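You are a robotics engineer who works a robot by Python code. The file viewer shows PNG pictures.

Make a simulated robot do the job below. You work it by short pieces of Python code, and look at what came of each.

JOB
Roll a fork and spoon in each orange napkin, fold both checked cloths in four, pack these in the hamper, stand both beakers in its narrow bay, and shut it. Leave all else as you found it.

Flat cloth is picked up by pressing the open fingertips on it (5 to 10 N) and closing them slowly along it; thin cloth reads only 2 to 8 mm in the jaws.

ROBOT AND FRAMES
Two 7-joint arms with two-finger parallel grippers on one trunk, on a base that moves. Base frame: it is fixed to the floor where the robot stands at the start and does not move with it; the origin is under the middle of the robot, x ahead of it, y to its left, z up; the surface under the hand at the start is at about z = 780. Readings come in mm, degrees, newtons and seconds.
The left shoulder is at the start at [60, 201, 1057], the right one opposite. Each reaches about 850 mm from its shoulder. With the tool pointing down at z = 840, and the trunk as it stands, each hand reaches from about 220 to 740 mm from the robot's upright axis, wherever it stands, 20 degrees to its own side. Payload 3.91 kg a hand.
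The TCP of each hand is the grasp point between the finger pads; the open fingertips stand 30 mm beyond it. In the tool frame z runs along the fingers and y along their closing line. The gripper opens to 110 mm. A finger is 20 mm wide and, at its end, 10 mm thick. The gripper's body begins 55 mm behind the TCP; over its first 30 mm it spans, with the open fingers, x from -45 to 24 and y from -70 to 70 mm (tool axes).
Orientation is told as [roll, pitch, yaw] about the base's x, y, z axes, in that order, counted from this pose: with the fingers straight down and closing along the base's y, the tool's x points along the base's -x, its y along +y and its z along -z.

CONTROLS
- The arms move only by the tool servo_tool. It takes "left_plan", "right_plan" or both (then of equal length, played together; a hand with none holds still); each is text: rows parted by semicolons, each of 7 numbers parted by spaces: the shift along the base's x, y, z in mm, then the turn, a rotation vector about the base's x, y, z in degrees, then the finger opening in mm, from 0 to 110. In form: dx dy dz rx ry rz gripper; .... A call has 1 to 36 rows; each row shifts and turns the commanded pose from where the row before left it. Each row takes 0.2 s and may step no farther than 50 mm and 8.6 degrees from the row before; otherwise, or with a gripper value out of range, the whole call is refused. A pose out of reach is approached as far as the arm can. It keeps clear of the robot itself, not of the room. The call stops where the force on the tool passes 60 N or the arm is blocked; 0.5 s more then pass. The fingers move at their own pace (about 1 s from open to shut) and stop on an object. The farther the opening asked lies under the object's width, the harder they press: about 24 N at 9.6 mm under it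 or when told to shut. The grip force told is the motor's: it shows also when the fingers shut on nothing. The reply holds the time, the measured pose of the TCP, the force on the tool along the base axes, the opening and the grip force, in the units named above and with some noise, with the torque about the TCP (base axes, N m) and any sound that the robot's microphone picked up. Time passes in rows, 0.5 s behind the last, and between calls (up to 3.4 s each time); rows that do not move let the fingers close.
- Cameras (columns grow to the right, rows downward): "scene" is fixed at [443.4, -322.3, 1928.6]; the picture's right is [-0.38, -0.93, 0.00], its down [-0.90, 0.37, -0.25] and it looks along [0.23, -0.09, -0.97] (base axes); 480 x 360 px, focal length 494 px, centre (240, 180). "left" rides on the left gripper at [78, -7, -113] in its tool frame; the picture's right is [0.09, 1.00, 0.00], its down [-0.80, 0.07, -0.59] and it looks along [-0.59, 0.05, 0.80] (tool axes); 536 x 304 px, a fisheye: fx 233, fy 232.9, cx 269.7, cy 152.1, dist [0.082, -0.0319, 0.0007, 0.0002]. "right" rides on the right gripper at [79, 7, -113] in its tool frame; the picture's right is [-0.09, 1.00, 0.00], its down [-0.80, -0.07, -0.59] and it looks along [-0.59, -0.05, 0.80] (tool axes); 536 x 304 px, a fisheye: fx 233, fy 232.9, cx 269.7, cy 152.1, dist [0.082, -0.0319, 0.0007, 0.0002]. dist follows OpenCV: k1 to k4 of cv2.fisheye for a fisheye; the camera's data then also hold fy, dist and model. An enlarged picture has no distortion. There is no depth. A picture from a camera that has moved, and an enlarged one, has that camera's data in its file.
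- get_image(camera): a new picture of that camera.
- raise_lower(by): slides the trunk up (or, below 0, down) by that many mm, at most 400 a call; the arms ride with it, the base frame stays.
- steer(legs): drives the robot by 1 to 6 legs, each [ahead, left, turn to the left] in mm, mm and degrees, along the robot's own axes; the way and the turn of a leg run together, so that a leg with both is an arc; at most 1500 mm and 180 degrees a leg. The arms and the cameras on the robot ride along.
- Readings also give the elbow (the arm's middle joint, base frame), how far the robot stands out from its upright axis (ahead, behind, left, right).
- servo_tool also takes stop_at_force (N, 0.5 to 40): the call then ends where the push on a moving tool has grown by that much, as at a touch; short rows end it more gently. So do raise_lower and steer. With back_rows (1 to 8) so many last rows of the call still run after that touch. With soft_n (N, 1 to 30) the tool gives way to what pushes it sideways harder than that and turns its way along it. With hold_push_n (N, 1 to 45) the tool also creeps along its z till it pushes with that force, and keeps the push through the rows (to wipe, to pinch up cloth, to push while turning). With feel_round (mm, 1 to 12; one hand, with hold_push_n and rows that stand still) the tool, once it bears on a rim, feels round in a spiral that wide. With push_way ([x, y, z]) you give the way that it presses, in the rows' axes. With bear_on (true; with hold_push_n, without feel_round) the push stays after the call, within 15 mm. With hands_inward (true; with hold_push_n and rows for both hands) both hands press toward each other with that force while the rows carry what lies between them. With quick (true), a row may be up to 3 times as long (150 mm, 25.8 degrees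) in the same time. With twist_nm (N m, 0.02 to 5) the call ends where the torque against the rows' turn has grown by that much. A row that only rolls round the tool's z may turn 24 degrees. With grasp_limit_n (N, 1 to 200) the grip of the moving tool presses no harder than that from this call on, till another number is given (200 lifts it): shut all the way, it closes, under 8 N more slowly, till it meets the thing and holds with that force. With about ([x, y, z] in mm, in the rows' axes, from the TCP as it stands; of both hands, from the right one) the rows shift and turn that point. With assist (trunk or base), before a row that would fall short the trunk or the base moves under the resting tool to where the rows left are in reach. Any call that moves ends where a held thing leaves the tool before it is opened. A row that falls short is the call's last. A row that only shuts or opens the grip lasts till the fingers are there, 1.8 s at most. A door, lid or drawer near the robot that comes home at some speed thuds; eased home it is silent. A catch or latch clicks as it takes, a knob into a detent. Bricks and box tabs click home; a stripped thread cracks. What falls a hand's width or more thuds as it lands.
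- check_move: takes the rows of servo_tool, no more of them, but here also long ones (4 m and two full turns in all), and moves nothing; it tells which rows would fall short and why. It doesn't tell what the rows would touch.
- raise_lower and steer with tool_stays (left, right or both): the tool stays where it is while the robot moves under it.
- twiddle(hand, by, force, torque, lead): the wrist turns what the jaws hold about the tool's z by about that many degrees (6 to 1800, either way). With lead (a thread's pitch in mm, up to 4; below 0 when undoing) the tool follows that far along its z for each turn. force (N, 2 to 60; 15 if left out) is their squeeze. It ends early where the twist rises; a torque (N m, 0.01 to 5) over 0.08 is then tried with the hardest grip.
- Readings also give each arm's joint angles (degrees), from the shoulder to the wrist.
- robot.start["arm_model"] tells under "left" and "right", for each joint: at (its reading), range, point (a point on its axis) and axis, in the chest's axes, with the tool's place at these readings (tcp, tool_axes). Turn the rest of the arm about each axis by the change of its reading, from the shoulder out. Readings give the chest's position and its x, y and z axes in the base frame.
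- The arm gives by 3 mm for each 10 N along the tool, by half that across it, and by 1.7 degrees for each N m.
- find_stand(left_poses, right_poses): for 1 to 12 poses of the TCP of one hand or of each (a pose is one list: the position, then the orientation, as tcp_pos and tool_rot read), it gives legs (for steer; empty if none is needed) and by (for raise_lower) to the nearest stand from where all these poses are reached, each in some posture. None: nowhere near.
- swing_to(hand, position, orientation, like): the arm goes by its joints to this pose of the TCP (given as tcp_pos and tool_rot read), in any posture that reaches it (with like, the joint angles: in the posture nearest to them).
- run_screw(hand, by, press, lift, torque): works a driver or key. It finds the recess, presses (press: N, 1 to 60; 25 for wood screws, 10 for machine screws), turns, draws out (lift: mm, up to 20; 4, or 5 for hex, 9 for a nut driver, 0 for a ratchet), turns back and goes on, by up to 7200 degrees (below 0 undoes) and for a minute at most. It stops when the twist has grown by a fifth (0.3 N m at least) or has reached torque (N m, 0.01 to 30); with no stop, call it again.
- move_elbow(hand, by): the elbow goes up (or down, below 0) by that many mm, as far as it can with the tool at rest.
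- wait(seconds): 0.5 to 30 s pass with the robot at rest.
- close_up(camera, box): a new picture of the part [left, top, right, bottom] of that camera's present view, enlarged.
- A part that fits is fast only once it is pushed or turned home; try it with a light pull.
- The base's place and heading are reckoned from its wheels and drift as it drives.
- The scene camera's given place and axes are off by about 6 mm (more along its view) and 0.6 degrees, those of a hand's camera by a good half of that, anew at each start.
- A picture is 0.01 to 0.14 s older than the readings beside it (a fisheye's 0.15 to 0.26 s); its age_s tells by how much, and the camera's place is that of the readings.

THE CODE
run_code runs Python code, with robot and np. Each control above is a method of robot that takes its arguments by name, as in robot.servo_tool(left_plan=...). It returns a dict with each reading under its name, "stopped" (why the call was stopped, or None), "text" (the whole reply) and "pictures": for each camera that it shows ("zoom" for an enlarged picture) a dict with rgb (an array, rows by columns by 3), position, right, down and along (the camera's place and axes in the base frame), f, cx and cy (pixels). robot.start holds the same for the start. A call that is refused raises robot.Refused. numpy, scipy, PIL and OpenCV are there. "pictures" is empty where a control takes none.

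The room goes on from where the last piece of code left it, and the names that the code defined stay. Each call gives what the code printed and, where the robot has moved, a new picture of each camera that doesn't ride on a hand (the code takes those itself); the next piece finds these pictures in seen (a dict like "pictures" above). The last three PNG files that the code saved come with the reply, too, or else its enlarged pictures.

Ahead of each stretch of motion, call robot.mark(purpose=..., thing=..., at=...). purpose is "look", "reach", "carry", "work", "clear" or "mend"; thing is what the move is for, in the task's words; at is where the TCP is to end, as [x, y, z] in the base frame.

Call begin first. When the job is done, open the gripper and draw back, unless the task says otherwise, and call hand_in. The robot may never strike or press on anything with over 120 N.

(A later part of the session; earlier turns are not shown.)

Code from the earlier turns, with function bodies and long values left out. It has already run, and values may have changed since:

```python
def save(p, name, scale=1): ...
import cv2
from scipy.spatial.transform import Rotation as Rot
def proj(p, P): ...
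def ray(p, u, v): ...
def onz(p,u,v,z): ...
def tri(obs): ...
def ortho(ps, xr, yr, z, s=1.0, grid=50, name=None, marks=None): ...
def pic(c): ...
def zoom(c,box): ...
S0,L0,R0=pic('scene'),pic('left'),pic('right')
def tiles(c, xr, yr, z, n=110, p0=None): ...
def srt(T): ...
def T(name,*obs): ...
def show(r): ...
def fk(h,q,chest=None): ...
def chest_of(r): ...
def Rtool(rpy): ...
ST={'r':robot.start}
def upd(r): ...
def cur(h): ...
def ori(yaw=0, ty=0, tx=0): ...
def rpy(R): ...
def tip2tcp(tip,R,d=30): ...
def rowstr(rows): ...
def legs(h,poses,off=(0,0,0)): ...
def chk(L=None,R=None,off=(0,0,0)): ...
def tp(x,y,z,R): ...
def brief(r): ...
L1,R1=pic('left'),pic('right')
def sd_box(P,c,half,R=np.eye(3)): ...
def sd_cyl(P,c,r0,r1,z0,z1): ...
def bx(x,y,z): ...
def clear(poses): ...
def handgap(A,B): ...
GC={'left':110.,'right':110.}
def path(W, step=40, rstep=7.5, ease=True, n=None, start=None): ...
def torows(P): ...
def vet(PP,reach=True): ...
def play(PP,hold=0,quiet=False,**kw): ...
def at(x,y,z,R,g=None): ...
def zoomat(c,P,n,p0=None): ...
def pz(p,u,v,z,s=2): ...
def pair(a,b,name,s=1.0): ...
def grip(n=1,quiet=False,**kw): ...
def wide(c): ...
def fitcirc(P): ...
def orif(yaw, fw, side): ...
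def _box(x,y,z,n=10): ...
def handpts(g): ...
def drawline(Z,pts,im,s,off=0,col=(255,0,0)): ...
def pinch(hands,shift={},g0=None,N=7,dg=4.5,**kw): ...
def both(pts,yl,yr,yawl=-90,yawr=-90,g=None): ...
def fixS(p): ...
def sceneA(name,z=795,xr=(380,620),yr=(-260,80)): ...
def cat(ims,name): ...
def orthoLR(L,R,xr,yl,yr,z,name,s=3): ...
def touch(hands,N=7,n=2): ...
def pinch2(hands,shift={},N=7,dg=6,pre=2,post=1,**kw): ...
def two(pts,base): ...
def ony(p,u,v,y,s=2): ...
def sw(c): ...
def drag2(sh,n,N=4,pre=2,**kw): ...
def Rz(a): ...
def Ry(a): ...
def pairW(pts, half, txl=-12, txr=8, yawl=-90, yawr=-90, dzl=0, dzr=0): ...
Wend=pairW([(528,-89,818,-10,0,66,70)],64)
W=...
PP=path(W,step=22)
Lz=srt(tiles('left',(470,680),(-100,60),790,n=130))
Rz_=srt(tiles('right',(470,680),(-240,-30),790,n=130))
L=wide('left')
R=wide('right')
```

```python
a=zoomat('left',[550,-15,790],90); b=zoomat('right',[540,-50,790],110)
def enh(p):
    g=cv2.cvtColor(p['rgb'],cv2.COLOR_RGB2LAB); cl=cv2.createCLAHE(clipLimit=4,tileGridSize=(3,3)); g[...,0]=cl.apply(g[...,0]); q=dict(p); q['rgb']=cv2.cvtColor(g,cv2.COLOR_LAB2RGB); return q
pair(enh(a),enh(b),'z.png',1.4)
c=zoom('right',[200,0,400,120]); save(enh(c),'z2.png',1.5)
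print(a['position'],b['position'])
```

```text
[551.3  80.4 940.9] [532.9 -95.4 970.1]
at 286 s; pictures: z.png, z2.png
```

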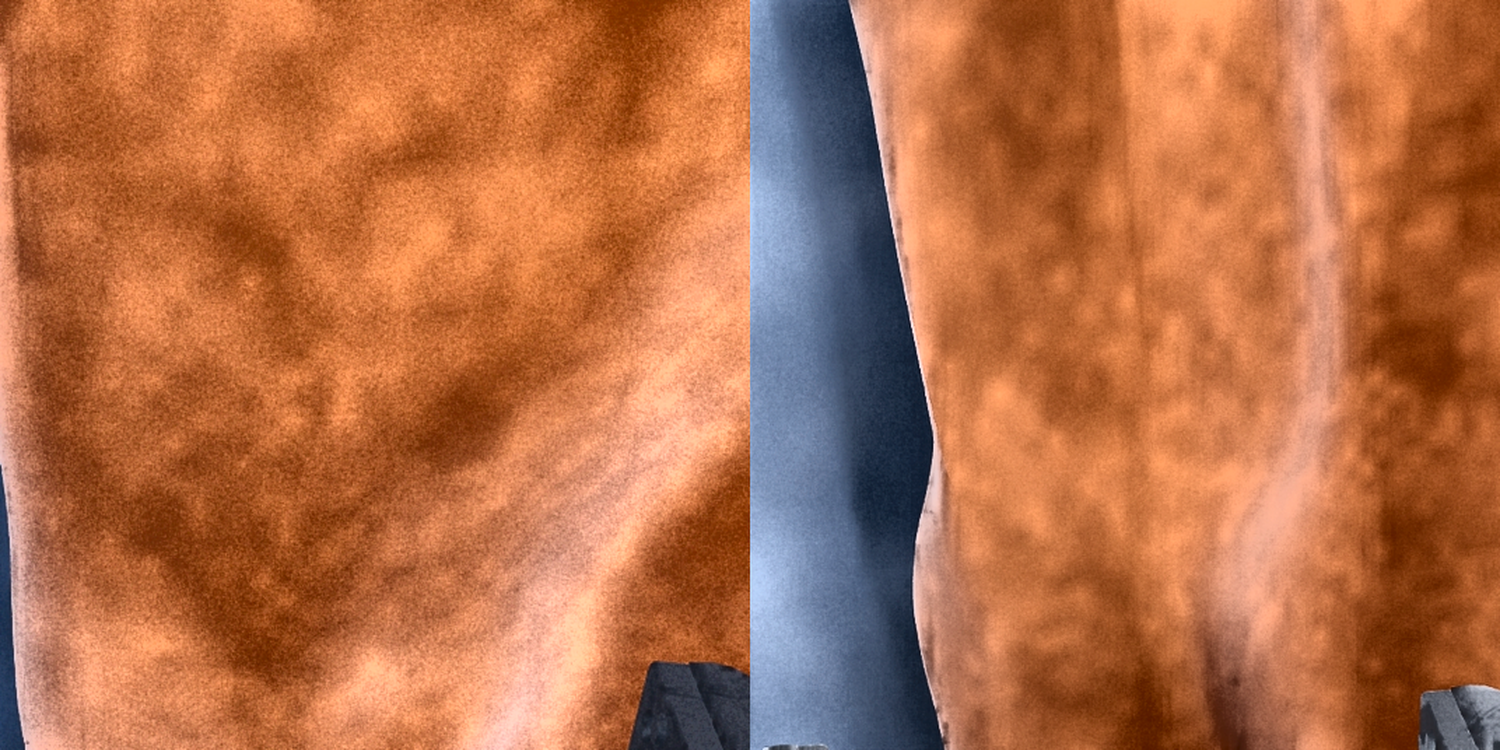

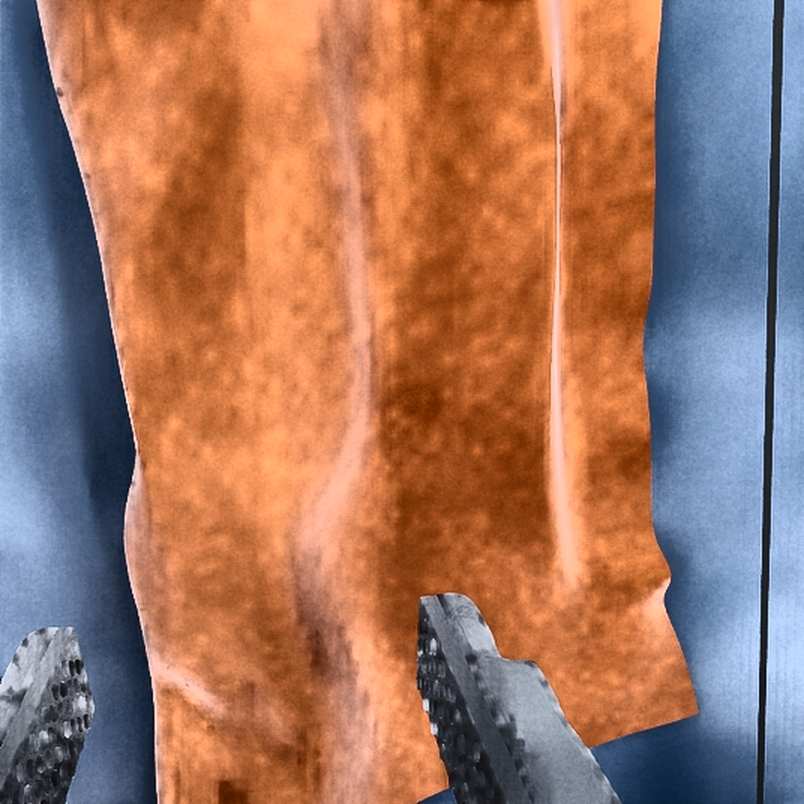

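```python
W=pairW([(526,-87,783.4,-10,0,68,62)],63.5,dzl=0.6)
print([np.round(W[h][0][0],1) for h in W])
PP=path(W,step=10); vet(PP,reach=False); r=play(PP)
L=wide('left'); R=wide('right'); pair(L,R,'lr.png',1.0)
```

```text
[array([538.1, -18.3, 813.3]), array([ 514.2, -153.6,  813.1])]
left 5 rows; clearance {}
right 5 rows; clearance {'wallL': (42, 5)}
hand gap 30
t=287.4 stop=None base=[9.2, 57.0, -0.1] chest=[12.9, 58.9, 1057.5]
 L p=[538.6, -18.3, 812.9] rot=[0.0, -12.1, -100.2] F=[-0.4, 0.2, 0.9] T=[-0.01, -0.1, 0.03] w=66.6 g=0.0 elbow=[374.0, 212.0, 1198.0] q=[-17.1, 70.1, 11.4, 70.6, -24.3, 47.3, -60.5]
 R p=[514.9, -153.7, 812.5] rot=[0.0, 8.0, -100.0] F=[-0.3, 0.1, -0.2] T=[0.0, -0.03, 0.0] w=62.4 g=0.1 elbow=[325.0, -208.0, 1269.0] q=[-2.3, 49.1, -12.6, 94.7, -4.3, 34.1, 97.4]
  >> left joints allow a turn about the tool's z of: [130.0, -280.0] | right joints allow a turn about the tool's z of: [120.0, -310.0]
at 287 s; pictures: scene, lr.png
```

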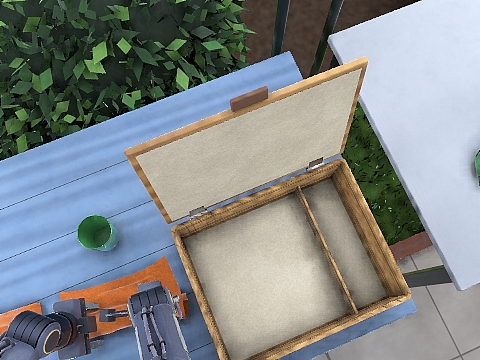

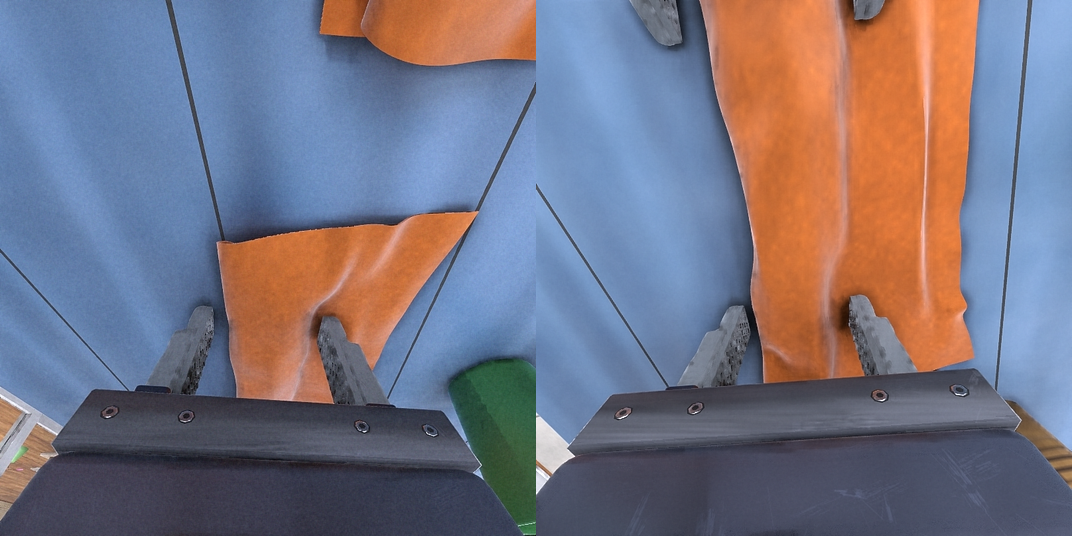

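```python
r=grip(1,left=0,right=0,grasp_limit_n=14)
L=wide('left'); R=wide('right'); pair(L,R,'lr.png',1.0)
Lz=srt(tiles('left',(470,680),(-100,60),790,n=130))
Rz_=srt(tiles('right',(470,680),(-240,-30),790,n=130))
orthoLR(Lz,Rz_,(460,650),(-100,70),(-240,-20),783,'b.png',s=3)
```

```text
t=290.4 stop=None base=[9.2, 57.0, -0.1] chest=[12.7, 58.9, 1057.5]
 L p=[537.5, -18.2, 813.5] rot=[-0.1, -12.2, -100.4] F=[-3.3, -0.8, 2.6] T=[0.0, -0.03, -0.13] w=16.8 g=12.8 elbow=[374.0, 213.0, 1198.0] q=[-17.0, 70.0, 11.6, 70.7, -24.2, 47.4, -60.8]
 R p=[516.1, -153.6, 813.0] rot=[0.2, 7.9, -100.5] F=[2.8, 0.1, 2.4] T=[-0.16, -0.16, -0.26] w=14.4 g=12.7 elbow=[325.0, -207.0, 1269.0] q=[-2.7, 49.2, -13.0, 94.5, -4.2, 34.1, 97.9]
  >> left joints allow a turn about the tool's z of: [130.0, -280.0] | right joints allow a turn about the tool's z of: [120.0, -310.0]
at 292 s; pictures: scene, lr.png, b.png
```

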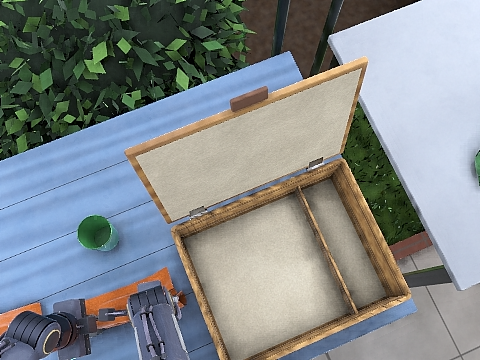

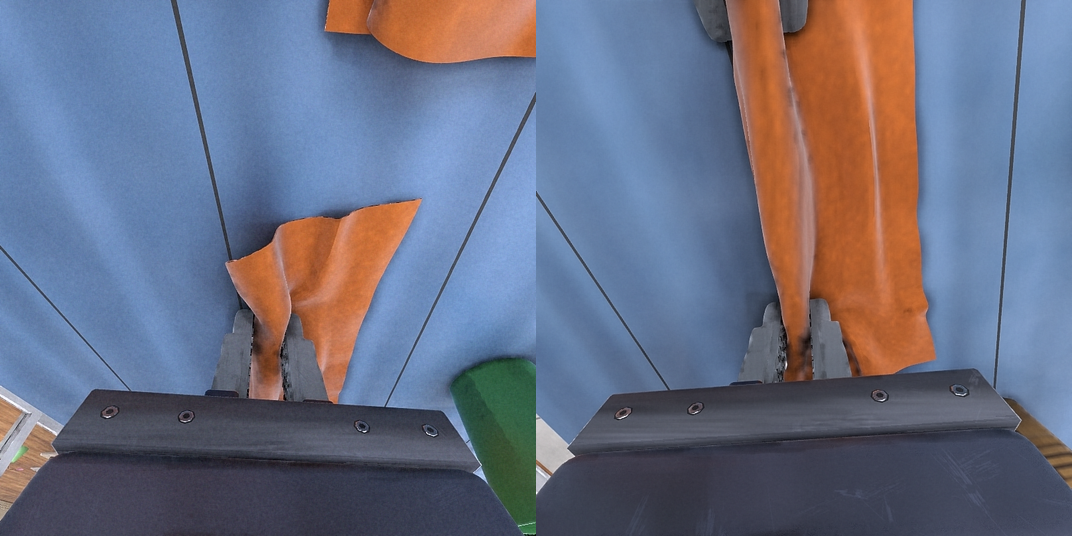

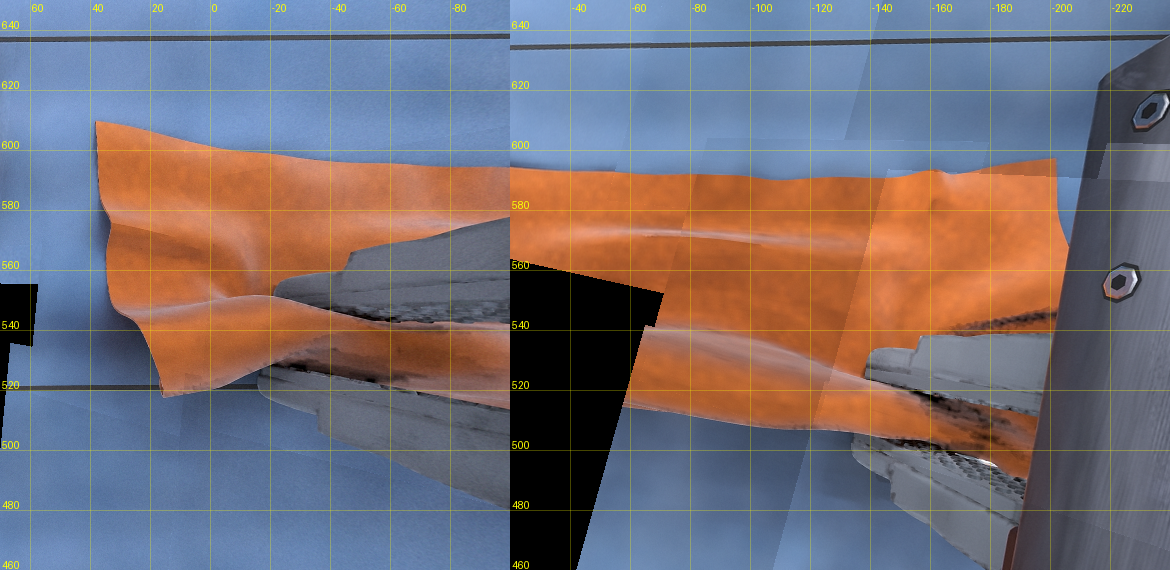

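```python
a=zoomat('right',[510,-155,810],70)
robot.mark(purpose='work',thing='right napkin roll: lift it onto its tail',at=[490,-15,890])
W=pairW([(517,-86,813,-8,-6),(488,-83,850,-2,-19),(482,-82,862,0,-25)],63.5,dzl=0.8)
PP=path(W,step=18); vet(PP); r=play(PP)
L=wide('left'); R=wide('right'); pair(L,R,'lr.png',1.0)
b=zoomat('right',[485,-145,880],70); pair(a,b,'z.png',1.0)
z=zoom('scene',[40,280,200,360]); save(z,'s.png',1.5)
```

```text
left 7 rows; clearance {}
right 7 rows; clearance {'wallL': (42, 0)}
hand gap 30
every row is in reach
t=297.1 stop=None base=[9.2, 57.0, -0.1] chest=[13.2, 59.0, 1058.1]
 L p=[494.0, -12.6, 889.1] rot=[-25.7, -10.5, -85.2] F=[-4.5, -0.5, 2.1] T=[-0.08, 0.07, -0.27] w=15.6 g=14.4 elbow=[372.0, 223.0, 1206.0] q=[-15.8, 68.1, 15.9, 62.1, -10.8, 76.6, -53.0]
 R p=[493.7, -149.9, 887.2] rot=[-25.2, 7.2, -93.5] F=[3.9, 0.2, -3.5] T=[-0.22, -0.12, -0.29] w=10.2 g=14.2 elbow=[331.0, -205.0, 1264.0] q=[-2.6, 50.6, -9.6, 77.3, -5.1, 76.4, 93.4]
  >> left joints allow a turn about the tool's z of: [140.0, -250.0] | right joints allow a turn about the tool's z of: [120.0, -300.0]
at 298 s; pictures: scene, lr.png, z.png, s.png
```

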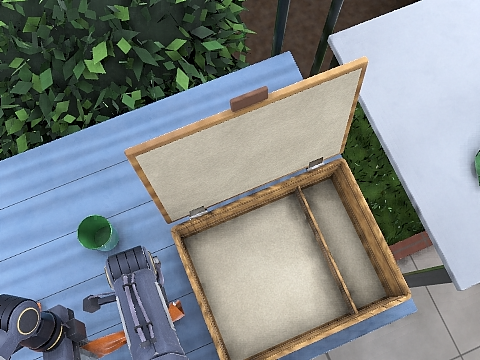

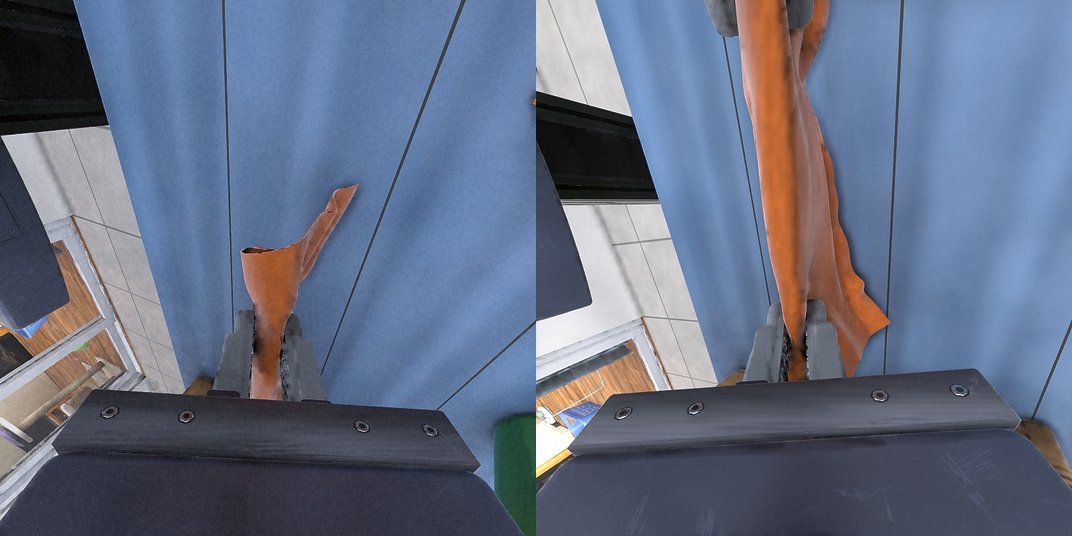

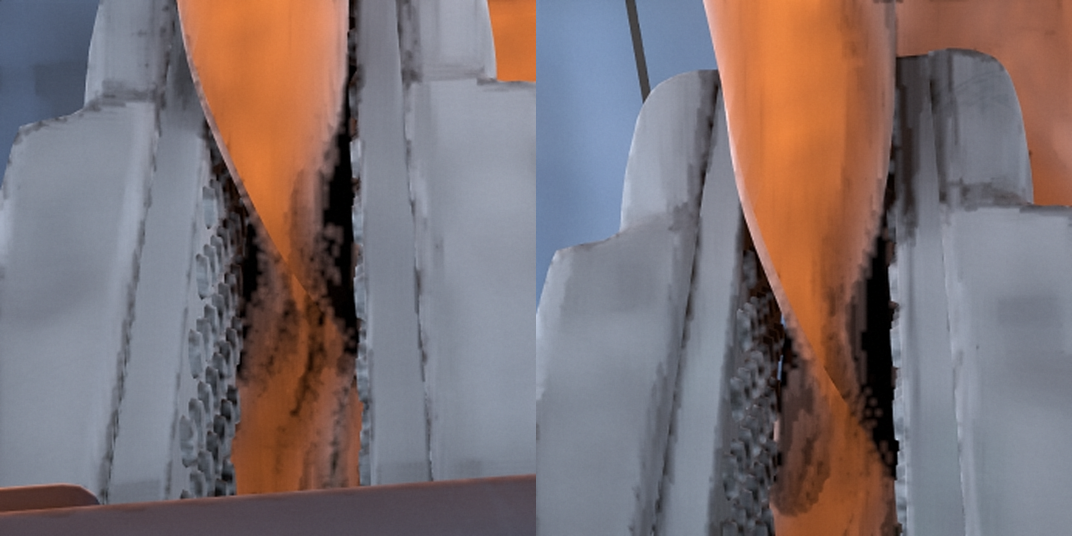

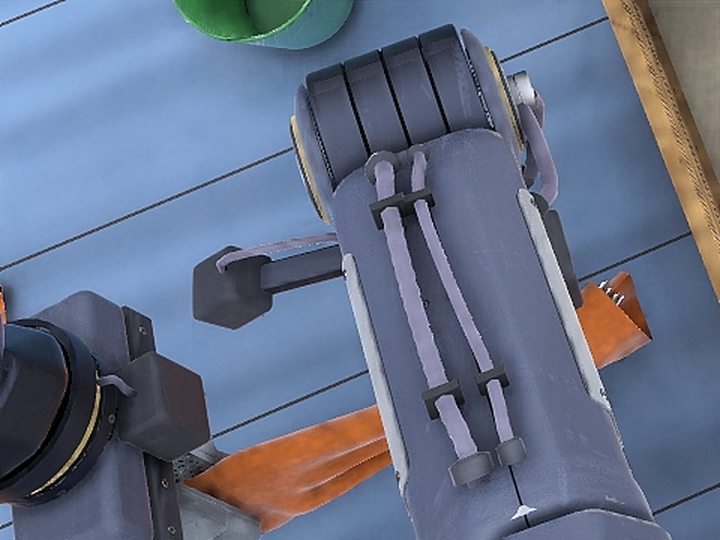

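```python
robot.mark(purpose='work',thing='right napkin roll: lay it on its tail',at=[590,-15,820])
W=pairW([(500,-82,850,0,-28),(528,-81,832,0,-22),(556,-80,814,0,-8),(578,-80,801,0,6),(595,-80,794,0,17),(601,-80,792,0,22)],63.5,dzl=1.0)
PP=path(W,step=16); vet(PP); r=play(PP)
L=wide('left'); R=wide('right'); pair(L,R,'lr.png',1.0)
Lz=srt(tiles('left',(500,680),(-100,60),790,n=130))
Rz_=srt(tiles('right',(500,680),(-240,-30),790,n=130))
orthoLR(Lz,Rz_,(500,680),(-100,70),(-240,-20),783,'b.png',s=3)
z=zoom('scene',[40,260,200,360]); save(z,'s.png',1.5)
```

```text
left 11 rows; clearance {}
right 11 rows; clearance {'lid': (41, 3)}
hand gap 29
every row is in reach
t=300.6 stop=None base=[9.2, 57.0, -0.1] chest=[13.0, 58.8, 1058.1]
 L p=[589.6, -10.4, 818.4] rot=[22.5, -11.2, -94.7] F=[-5.1, -0.1, -1.0] T=[0.04, 0.06, -0.29] w=15.3 g=14.0 elbow=[346.0, 171.0, 1232.0] q=[-27.4, 67.0, -5.6, 79.7, -32.0, 19.3, -41.2]
 R p=[590.3, -147.8, 821.2] rot=[22.3, 7.5, -87.1] F=[4.3, 0.8, 0.2] T=[0.04, -0.14, -0.34] w=10.2 g=14.5 elbow=[330.0, -215.0, 1262.0] q=[-0.4, 50.3, -9.3, 93.6, -7.7, 13.6, 87.5]
  >> left joints allow a turn about the tool's z of: [150.0, -280.0] | right joints allow a turn about the tool's z of: [140.0, -310.0]
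at 302 s; pictures: scene, lr.png, b.png, s.png
```

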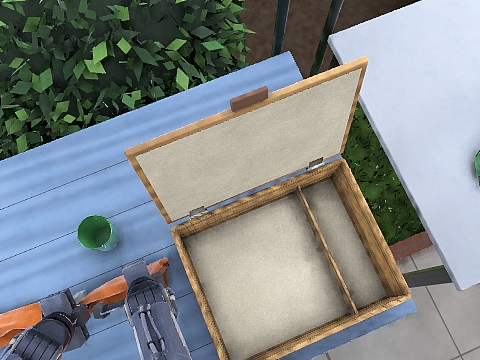

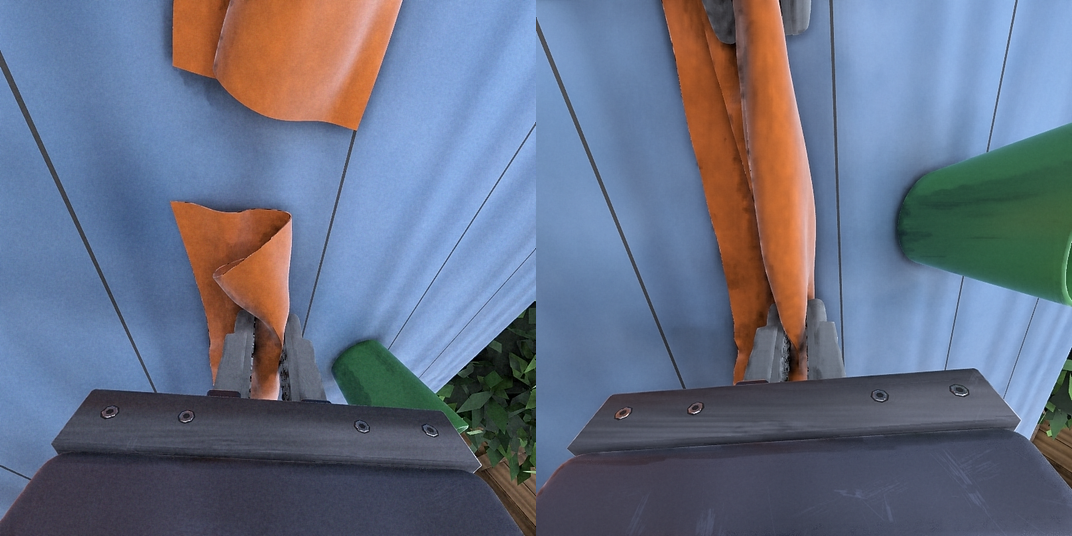

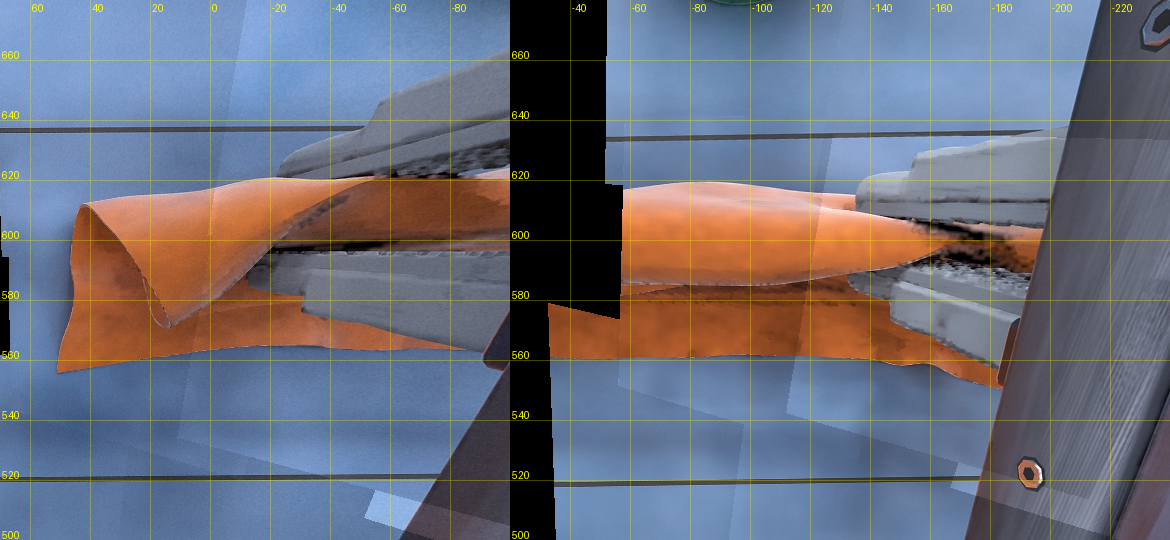

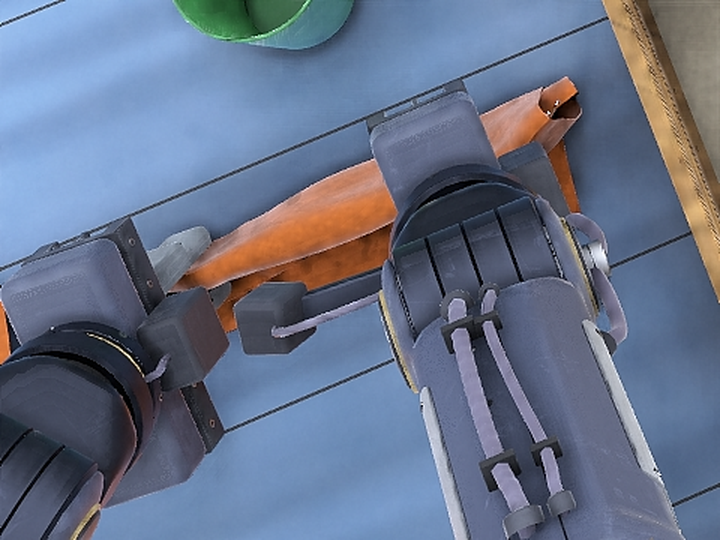

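```python
PP=path(pairW([(595,-80,793.5,0,32)],63.5,dzl=1.0),step=10,rstep=5); vet(PP); r=play(PP,quiet=True)
robot.mark(purpose='clear',thing='right napkin roll',at=[530,-15,890])
r=grip(1,quiet=True,left=24,right=21,grasp_limit_n=200)
W=pairW([(586,-80,800,0,32,30,28),(572,-80,810,0,30,36,36),(555,-80,826,0,22,40,40),(535,-78,860,0,10,40,40)],63.5,dzl=1.0)
PP=path(W,step=13); vet(PP); r=play(PP)
L=wide('left'); R=wide('right'); pair(L,R,'lr.png',1.0)
Lz=srt(tiles('left',(500,680),(-100,70),790,n=130))
Rz_=srt(tiles('right',(500,680),(-240,-30),790,n=130))
orthoLR(Lz,Rz_,(520,660),(-100,70),(-250,-20),790,'b.png',s=3)
sceneA('a.png',z=790,xr=(520,680),yr=(-260,100))
```

```text
left 3 rows; clearance {}
right 3 rows; clearance {}
hand gap 30
every row is in reach
left 8 rows; clearance {}
right 8 rows; clearance {}
hand gap 30
every row is in reach
t=311.3 stop=None base=[9.2, 57.0, -0.1] chest=[12.7, 58.9, 1058.1]
 L p=[532.1, -7.7, 891.2] rot=[10.5, -12.2, -91.3] F=[-0.5, -0.1, -0.2] T=[0.0, -0.08, 0.02] w=39.6 g=0.1 elbow=[322.0, 216.0, 1279.0] q=[-25.1, 55.3, 3.8, 85.0, -25.1, 36.4, -44.9]
 R p=[527.8, -145.3, 887.2] rot=[9.9, 7.4, -87.9] F=[0.0, -0.1, -0.2] T=[0.01, 0.0, 0.0] w=39.9 g=0.0 elbow=[279.0, -206.0, 1316.0] q=[-7.8, 38.7, -14.0, 98.9, -5.5, 32.9, 88.7]
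  >> left joints allow a turn about the tool's z of: [150.0, -270.0] | right joints allow a turn about the tool's z of: [130.0, -300.0]
at 311 s; pictures: scene, lr.png, b.png, a.png
```

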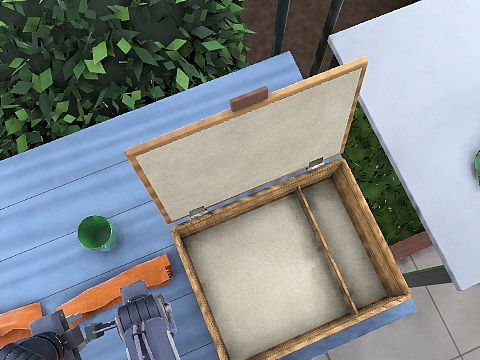

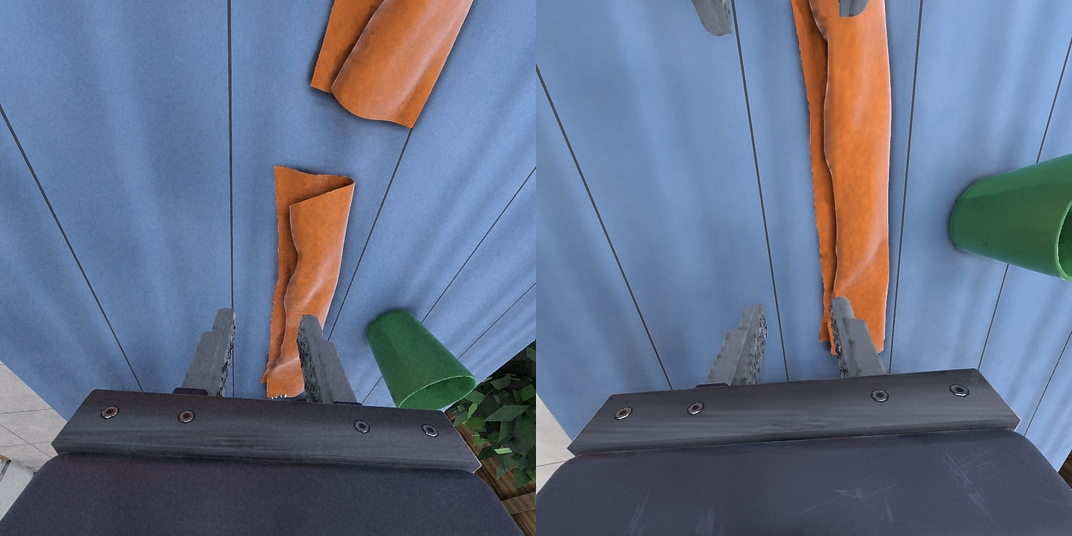

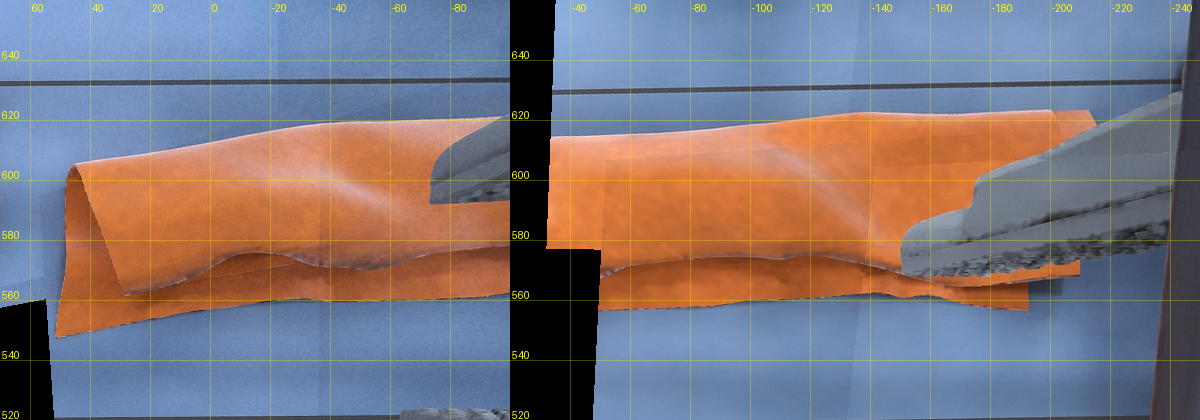

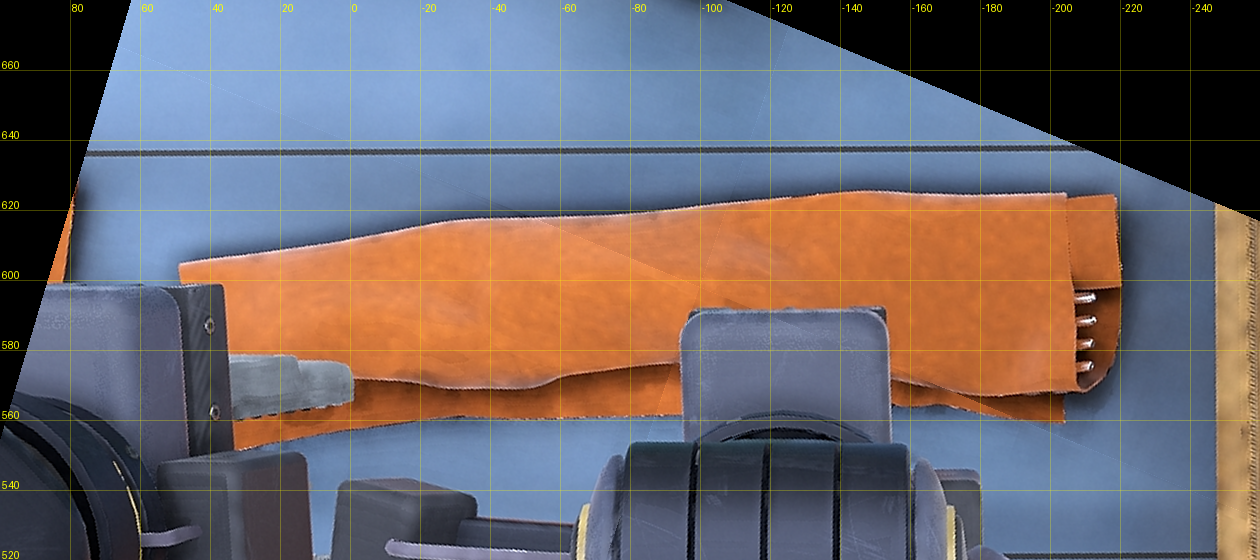

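```python
print(ST['r']['text'])
L=sw('left'); R=sw('right')
ortho([R,L],(-300,1100),(-200,1300),780,0.7,grid=100,name='o.png')
pair(L,R,'lr.png',1.3)
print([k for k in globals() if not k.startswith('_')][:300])
```

```text
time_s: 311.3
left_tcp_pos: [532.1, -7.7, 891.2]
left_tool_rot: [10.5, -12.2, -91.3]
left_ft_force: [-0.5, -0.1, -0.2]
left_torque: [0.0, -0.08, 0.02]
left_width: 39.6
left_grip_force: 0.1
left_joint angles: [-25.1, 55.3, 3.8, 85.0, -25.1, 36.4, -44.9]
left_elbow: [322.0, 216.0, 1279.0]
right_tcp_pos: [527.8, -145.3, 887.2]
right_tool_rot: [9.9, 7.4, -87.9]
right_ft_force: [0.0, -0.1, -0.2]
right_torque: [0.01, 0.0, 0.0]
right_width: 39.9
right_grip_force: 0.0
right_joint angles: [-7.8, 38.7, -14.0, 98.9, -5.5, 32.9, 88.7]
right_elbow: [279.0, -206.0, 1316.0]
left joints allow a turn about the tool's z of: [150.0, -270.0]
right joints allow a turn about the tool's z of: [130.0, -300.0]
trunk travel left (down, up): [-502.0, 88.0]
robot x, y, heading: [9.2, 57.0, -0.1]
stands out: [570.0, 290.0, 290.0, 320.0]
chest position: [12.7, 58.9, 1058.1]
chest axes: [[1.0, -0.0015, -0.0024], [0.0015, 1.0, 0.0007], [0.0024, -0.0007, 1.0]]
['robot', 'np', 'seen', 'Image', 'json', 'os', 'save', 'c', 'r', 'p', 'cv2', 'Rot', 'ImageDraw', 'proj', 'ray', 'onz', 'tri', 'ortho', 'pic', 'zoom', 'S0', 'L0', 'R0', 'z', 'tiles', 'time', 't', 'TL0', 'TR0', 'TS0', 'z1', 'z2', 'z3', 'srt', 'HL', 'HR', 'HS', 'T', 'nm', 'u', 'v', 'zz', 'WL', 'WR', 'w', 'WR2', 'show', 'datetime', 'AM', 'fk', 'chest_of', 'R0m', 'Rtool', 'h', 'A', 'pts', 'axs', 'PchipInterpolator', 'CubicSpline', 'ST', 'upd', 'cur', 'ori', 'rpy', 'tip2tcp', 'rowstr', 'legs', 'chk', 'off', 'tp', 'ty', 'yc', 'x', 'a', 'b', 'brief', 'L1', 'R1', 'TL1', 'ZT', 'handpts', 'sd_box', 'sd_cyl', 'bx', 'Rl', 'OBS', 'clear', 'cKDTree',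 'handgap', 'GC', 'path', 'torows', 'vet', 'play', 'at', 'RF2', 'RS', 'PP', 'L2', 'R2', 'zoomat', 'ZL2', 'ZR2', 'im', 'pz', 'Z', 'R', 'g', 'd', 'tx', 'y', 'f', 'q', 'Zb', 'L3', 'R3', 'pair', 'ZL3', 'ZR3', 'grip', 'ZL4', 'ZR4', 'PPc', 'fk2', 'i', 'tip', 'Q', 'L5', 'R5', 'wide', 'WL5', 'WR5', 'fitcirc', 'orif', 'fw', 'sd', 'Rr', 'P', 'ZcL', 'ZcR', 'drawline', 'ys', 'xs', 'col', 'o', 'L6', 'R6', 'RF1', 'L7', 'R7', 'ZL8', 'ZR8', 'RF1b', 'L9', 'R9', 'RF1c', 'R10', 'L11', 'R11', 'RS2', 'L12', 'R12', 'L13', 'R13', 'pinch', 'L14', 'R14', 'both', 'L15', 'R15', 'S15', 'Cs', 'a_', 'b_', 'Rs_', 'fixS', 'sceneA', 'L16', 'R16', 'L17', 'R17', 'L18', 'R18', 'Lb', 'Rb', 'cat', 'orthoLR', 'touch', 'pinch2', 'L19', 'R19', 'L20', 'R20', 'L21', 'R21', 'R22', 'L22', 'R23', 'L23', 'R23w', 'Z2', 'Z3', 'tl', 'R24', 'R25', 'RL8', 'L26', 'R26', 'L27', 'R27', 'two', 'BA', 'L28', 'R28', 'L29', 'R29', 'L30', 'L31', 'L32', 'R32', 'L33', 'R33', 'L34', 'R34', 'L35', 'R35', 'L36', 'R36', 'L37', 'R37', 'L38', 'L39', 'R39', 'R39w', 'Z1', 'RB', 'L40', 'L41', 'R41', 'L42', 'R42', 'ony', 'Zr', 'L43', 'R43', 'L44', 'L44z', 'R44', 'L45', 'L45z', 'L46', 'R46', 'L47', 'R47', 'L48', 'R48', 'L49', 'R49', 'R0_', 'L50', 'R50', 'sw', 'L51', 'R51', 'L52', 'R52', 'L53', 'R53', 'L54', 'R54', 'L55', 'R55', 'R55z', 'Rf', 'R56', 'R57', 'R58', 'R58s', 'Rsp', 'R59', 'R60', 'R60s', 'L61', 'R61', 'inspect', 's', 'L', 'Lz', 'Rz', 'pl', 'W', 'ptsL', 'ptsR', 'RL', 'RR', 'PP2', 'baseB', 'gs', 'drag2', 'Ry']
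at 311 s; pictures: o.png, lr.png
```

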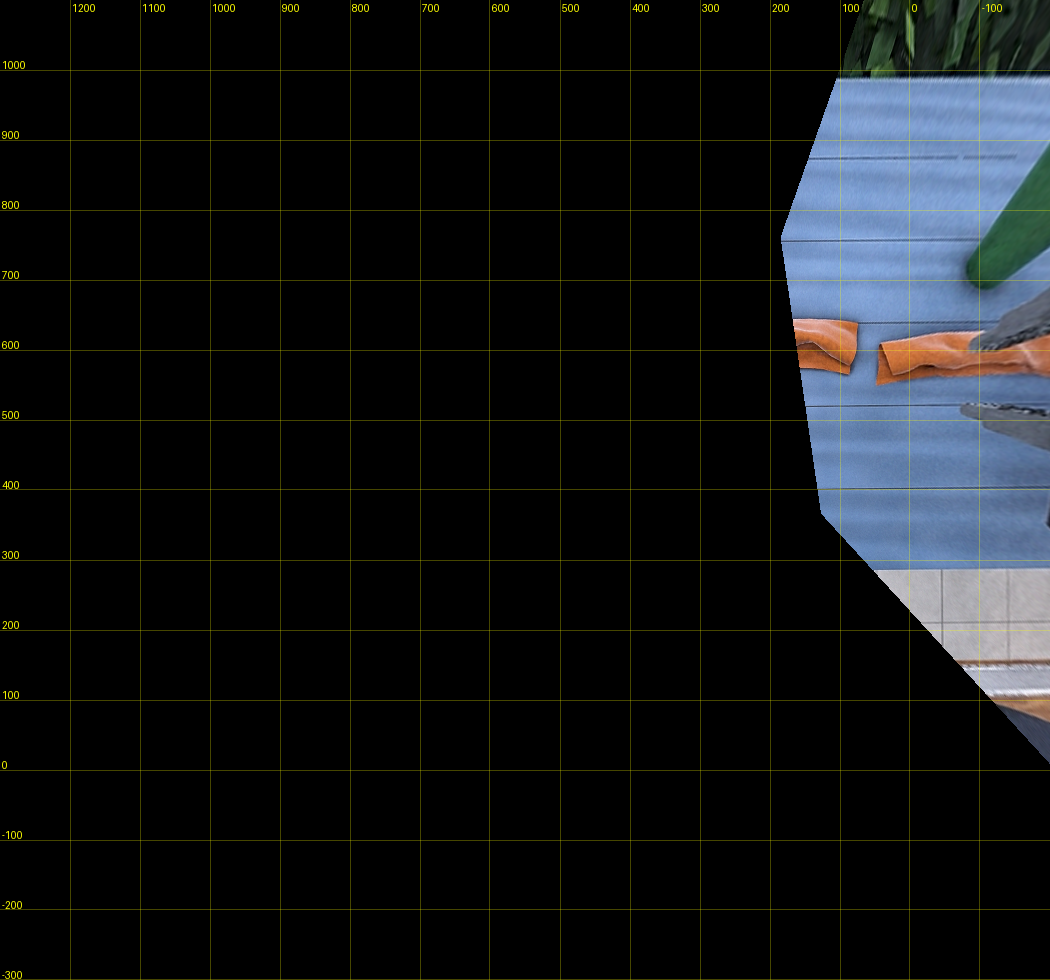

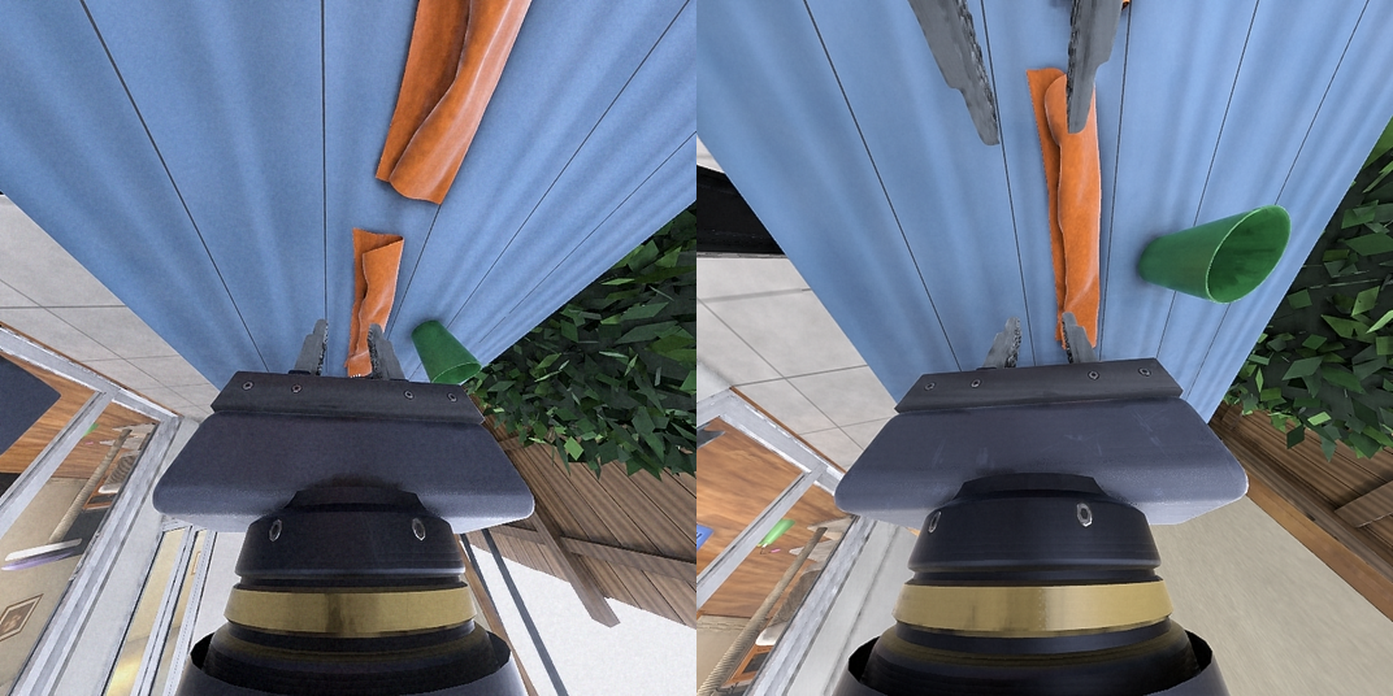

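```python
for k in ['L0','L1','WL','L2','L5']:
    v=globals()[k]
    if isinstance(v,dict): print(k,np.round(v['position']),np.round(v['along'],2),v['rgb'].shape)
ortho([L0,L1],(-300,1100),(200,1400),780,0.7,grid=100,name='o.png')
pair(L0,L1,'lr.png',1.4)
```

```text
L0 [ 299.  -25. 1407.] [ 0.6  0.1 -0.8] (304, 536, 3)
L1 [ 393.   29. 1407.] [ 0.6  0.1 -0.8] (304, 536, 3)
WL [ 299.  -25. 1407.] [ 0.6  0.1 -0.8] (536, 536, 3)
L2 [ 622.  165. 1004.] [ 0.1 -0.6 -0.8] (304, 536, 3)
L5 [482. 277. 955.] [ 0.1 -0.6 -0.8] (304, 536, 3)
at 311 s; pictures: o.png, lr.png
```

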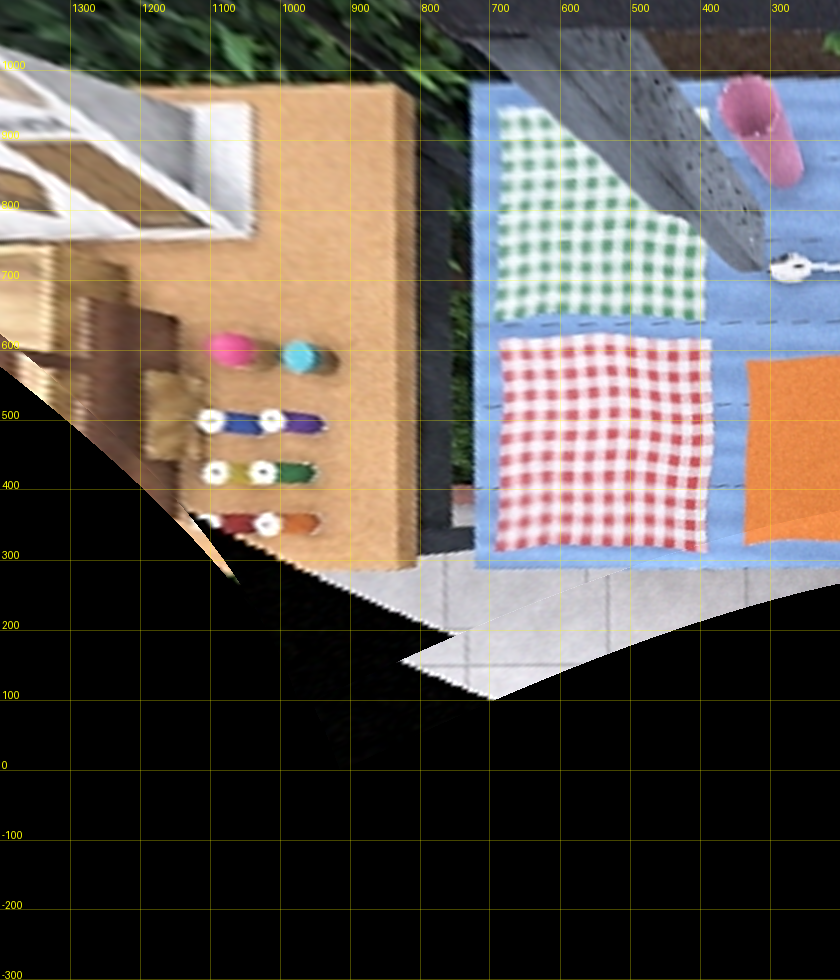

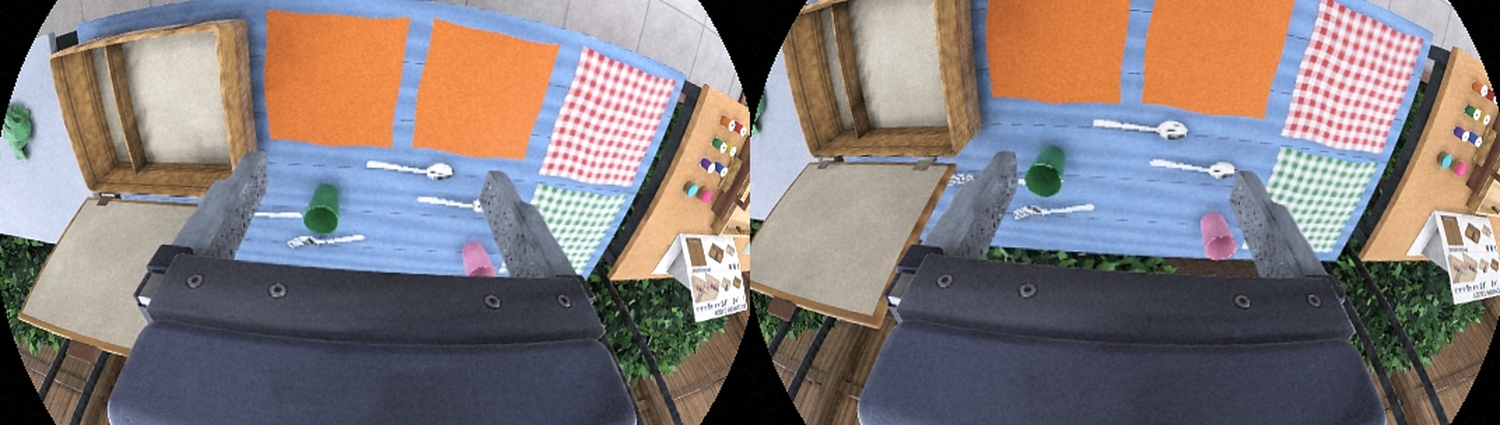

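```python
robot.mark(purpose='reach',thing='red checked cloth',at=[463,627,920])
r=upd(robot.steer(legs=[[0,470,0]])); brief(r)
W={'left':[at(463,627,890,ori(-90),29)],'right':[at(463,447,890,ori(-90),29)]}
PP=path(W,step=32); vet(PP); r=play(PP)
L=pic('left'); R=pic('right'); pair(L,R,'lr.png',1.4)
Lz=srt(tiles('left',(290,660),(500,730),781,n=130))
Rz_=srt(tiles('right',(290,660),(360,620),781,n=130))
orthoLR(Lz,Rz_,(280,670),(480,730),(350,640),781,'b.png',s=2.5)
```

```text
t=314.1 stop=None base=[7.1, 527.4, 0.4] chest=[11.5, 525.6, 1058.1]
 L p=[530.4, 462.7, 891.4] rot=[10.6, -12.2, -90.9] F=[-0.6, 0.0, 0.0] T=[-0.02, -0.09, 0.03] w=39.6 g=0.1 elbow=[319.0, 685.0, 1280.0] q=[-25.2, 55.2, 3.8, 85.2, -25.1, 36.3, -44.8]
 R p=[527.7, 324.8, 887.0] rot=[10.0, 7.5, -87.5] F=[-0.2, 0.2, 0.0] T=[-0.04, -0.02, 0.0] w=39.9 g=0.1 elbow=[280.0, 263.0, 1316.0] q=[-7.8, 38.7, -14.0, 99.0, -5.5, 32.8, 88.7]
left 7 rows; clearance {}
right 7 rows; clearance {}
hand gap 30
every row is in reach
t=316.9 stop=None base=[7.2, 527.5, 0.4] chest=[11.3, 527.1, 1058.1]
 L p=[462.9, 627.7, 919.7] rot=[0.0, 0.0, -89.9] F=[-0.6, -0.2, 0.0] T=[0.02, -0.1, 0.01] w=28.5 g=0.1 elbow=[268.1, 767.0, 1328.0] q=[-16.1, 38.1, 1.3, 101.6, -26.6, 49.6, -54.1]
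 R p=[463.2, 447.3, 920.4] rot=[0.1, -0.2, -89.9] F=[0.4, 0.1, 0.0] T=[-0.01, 0.06, 0.0] w=30.0 g=0.1 elbow=[253.0, 358.0, 1341.0] q=[-34.5, 41.0, -21.0, 100.8, -7.8, 46.5, 113.6]
  >> left joints allow a turn about the tool's z of: [140.0, -300.0] | right joints allow a turn about the tool's z of: [110.0, -330.0]
at 317 s; pictures: scene, lr.png, b.png
```

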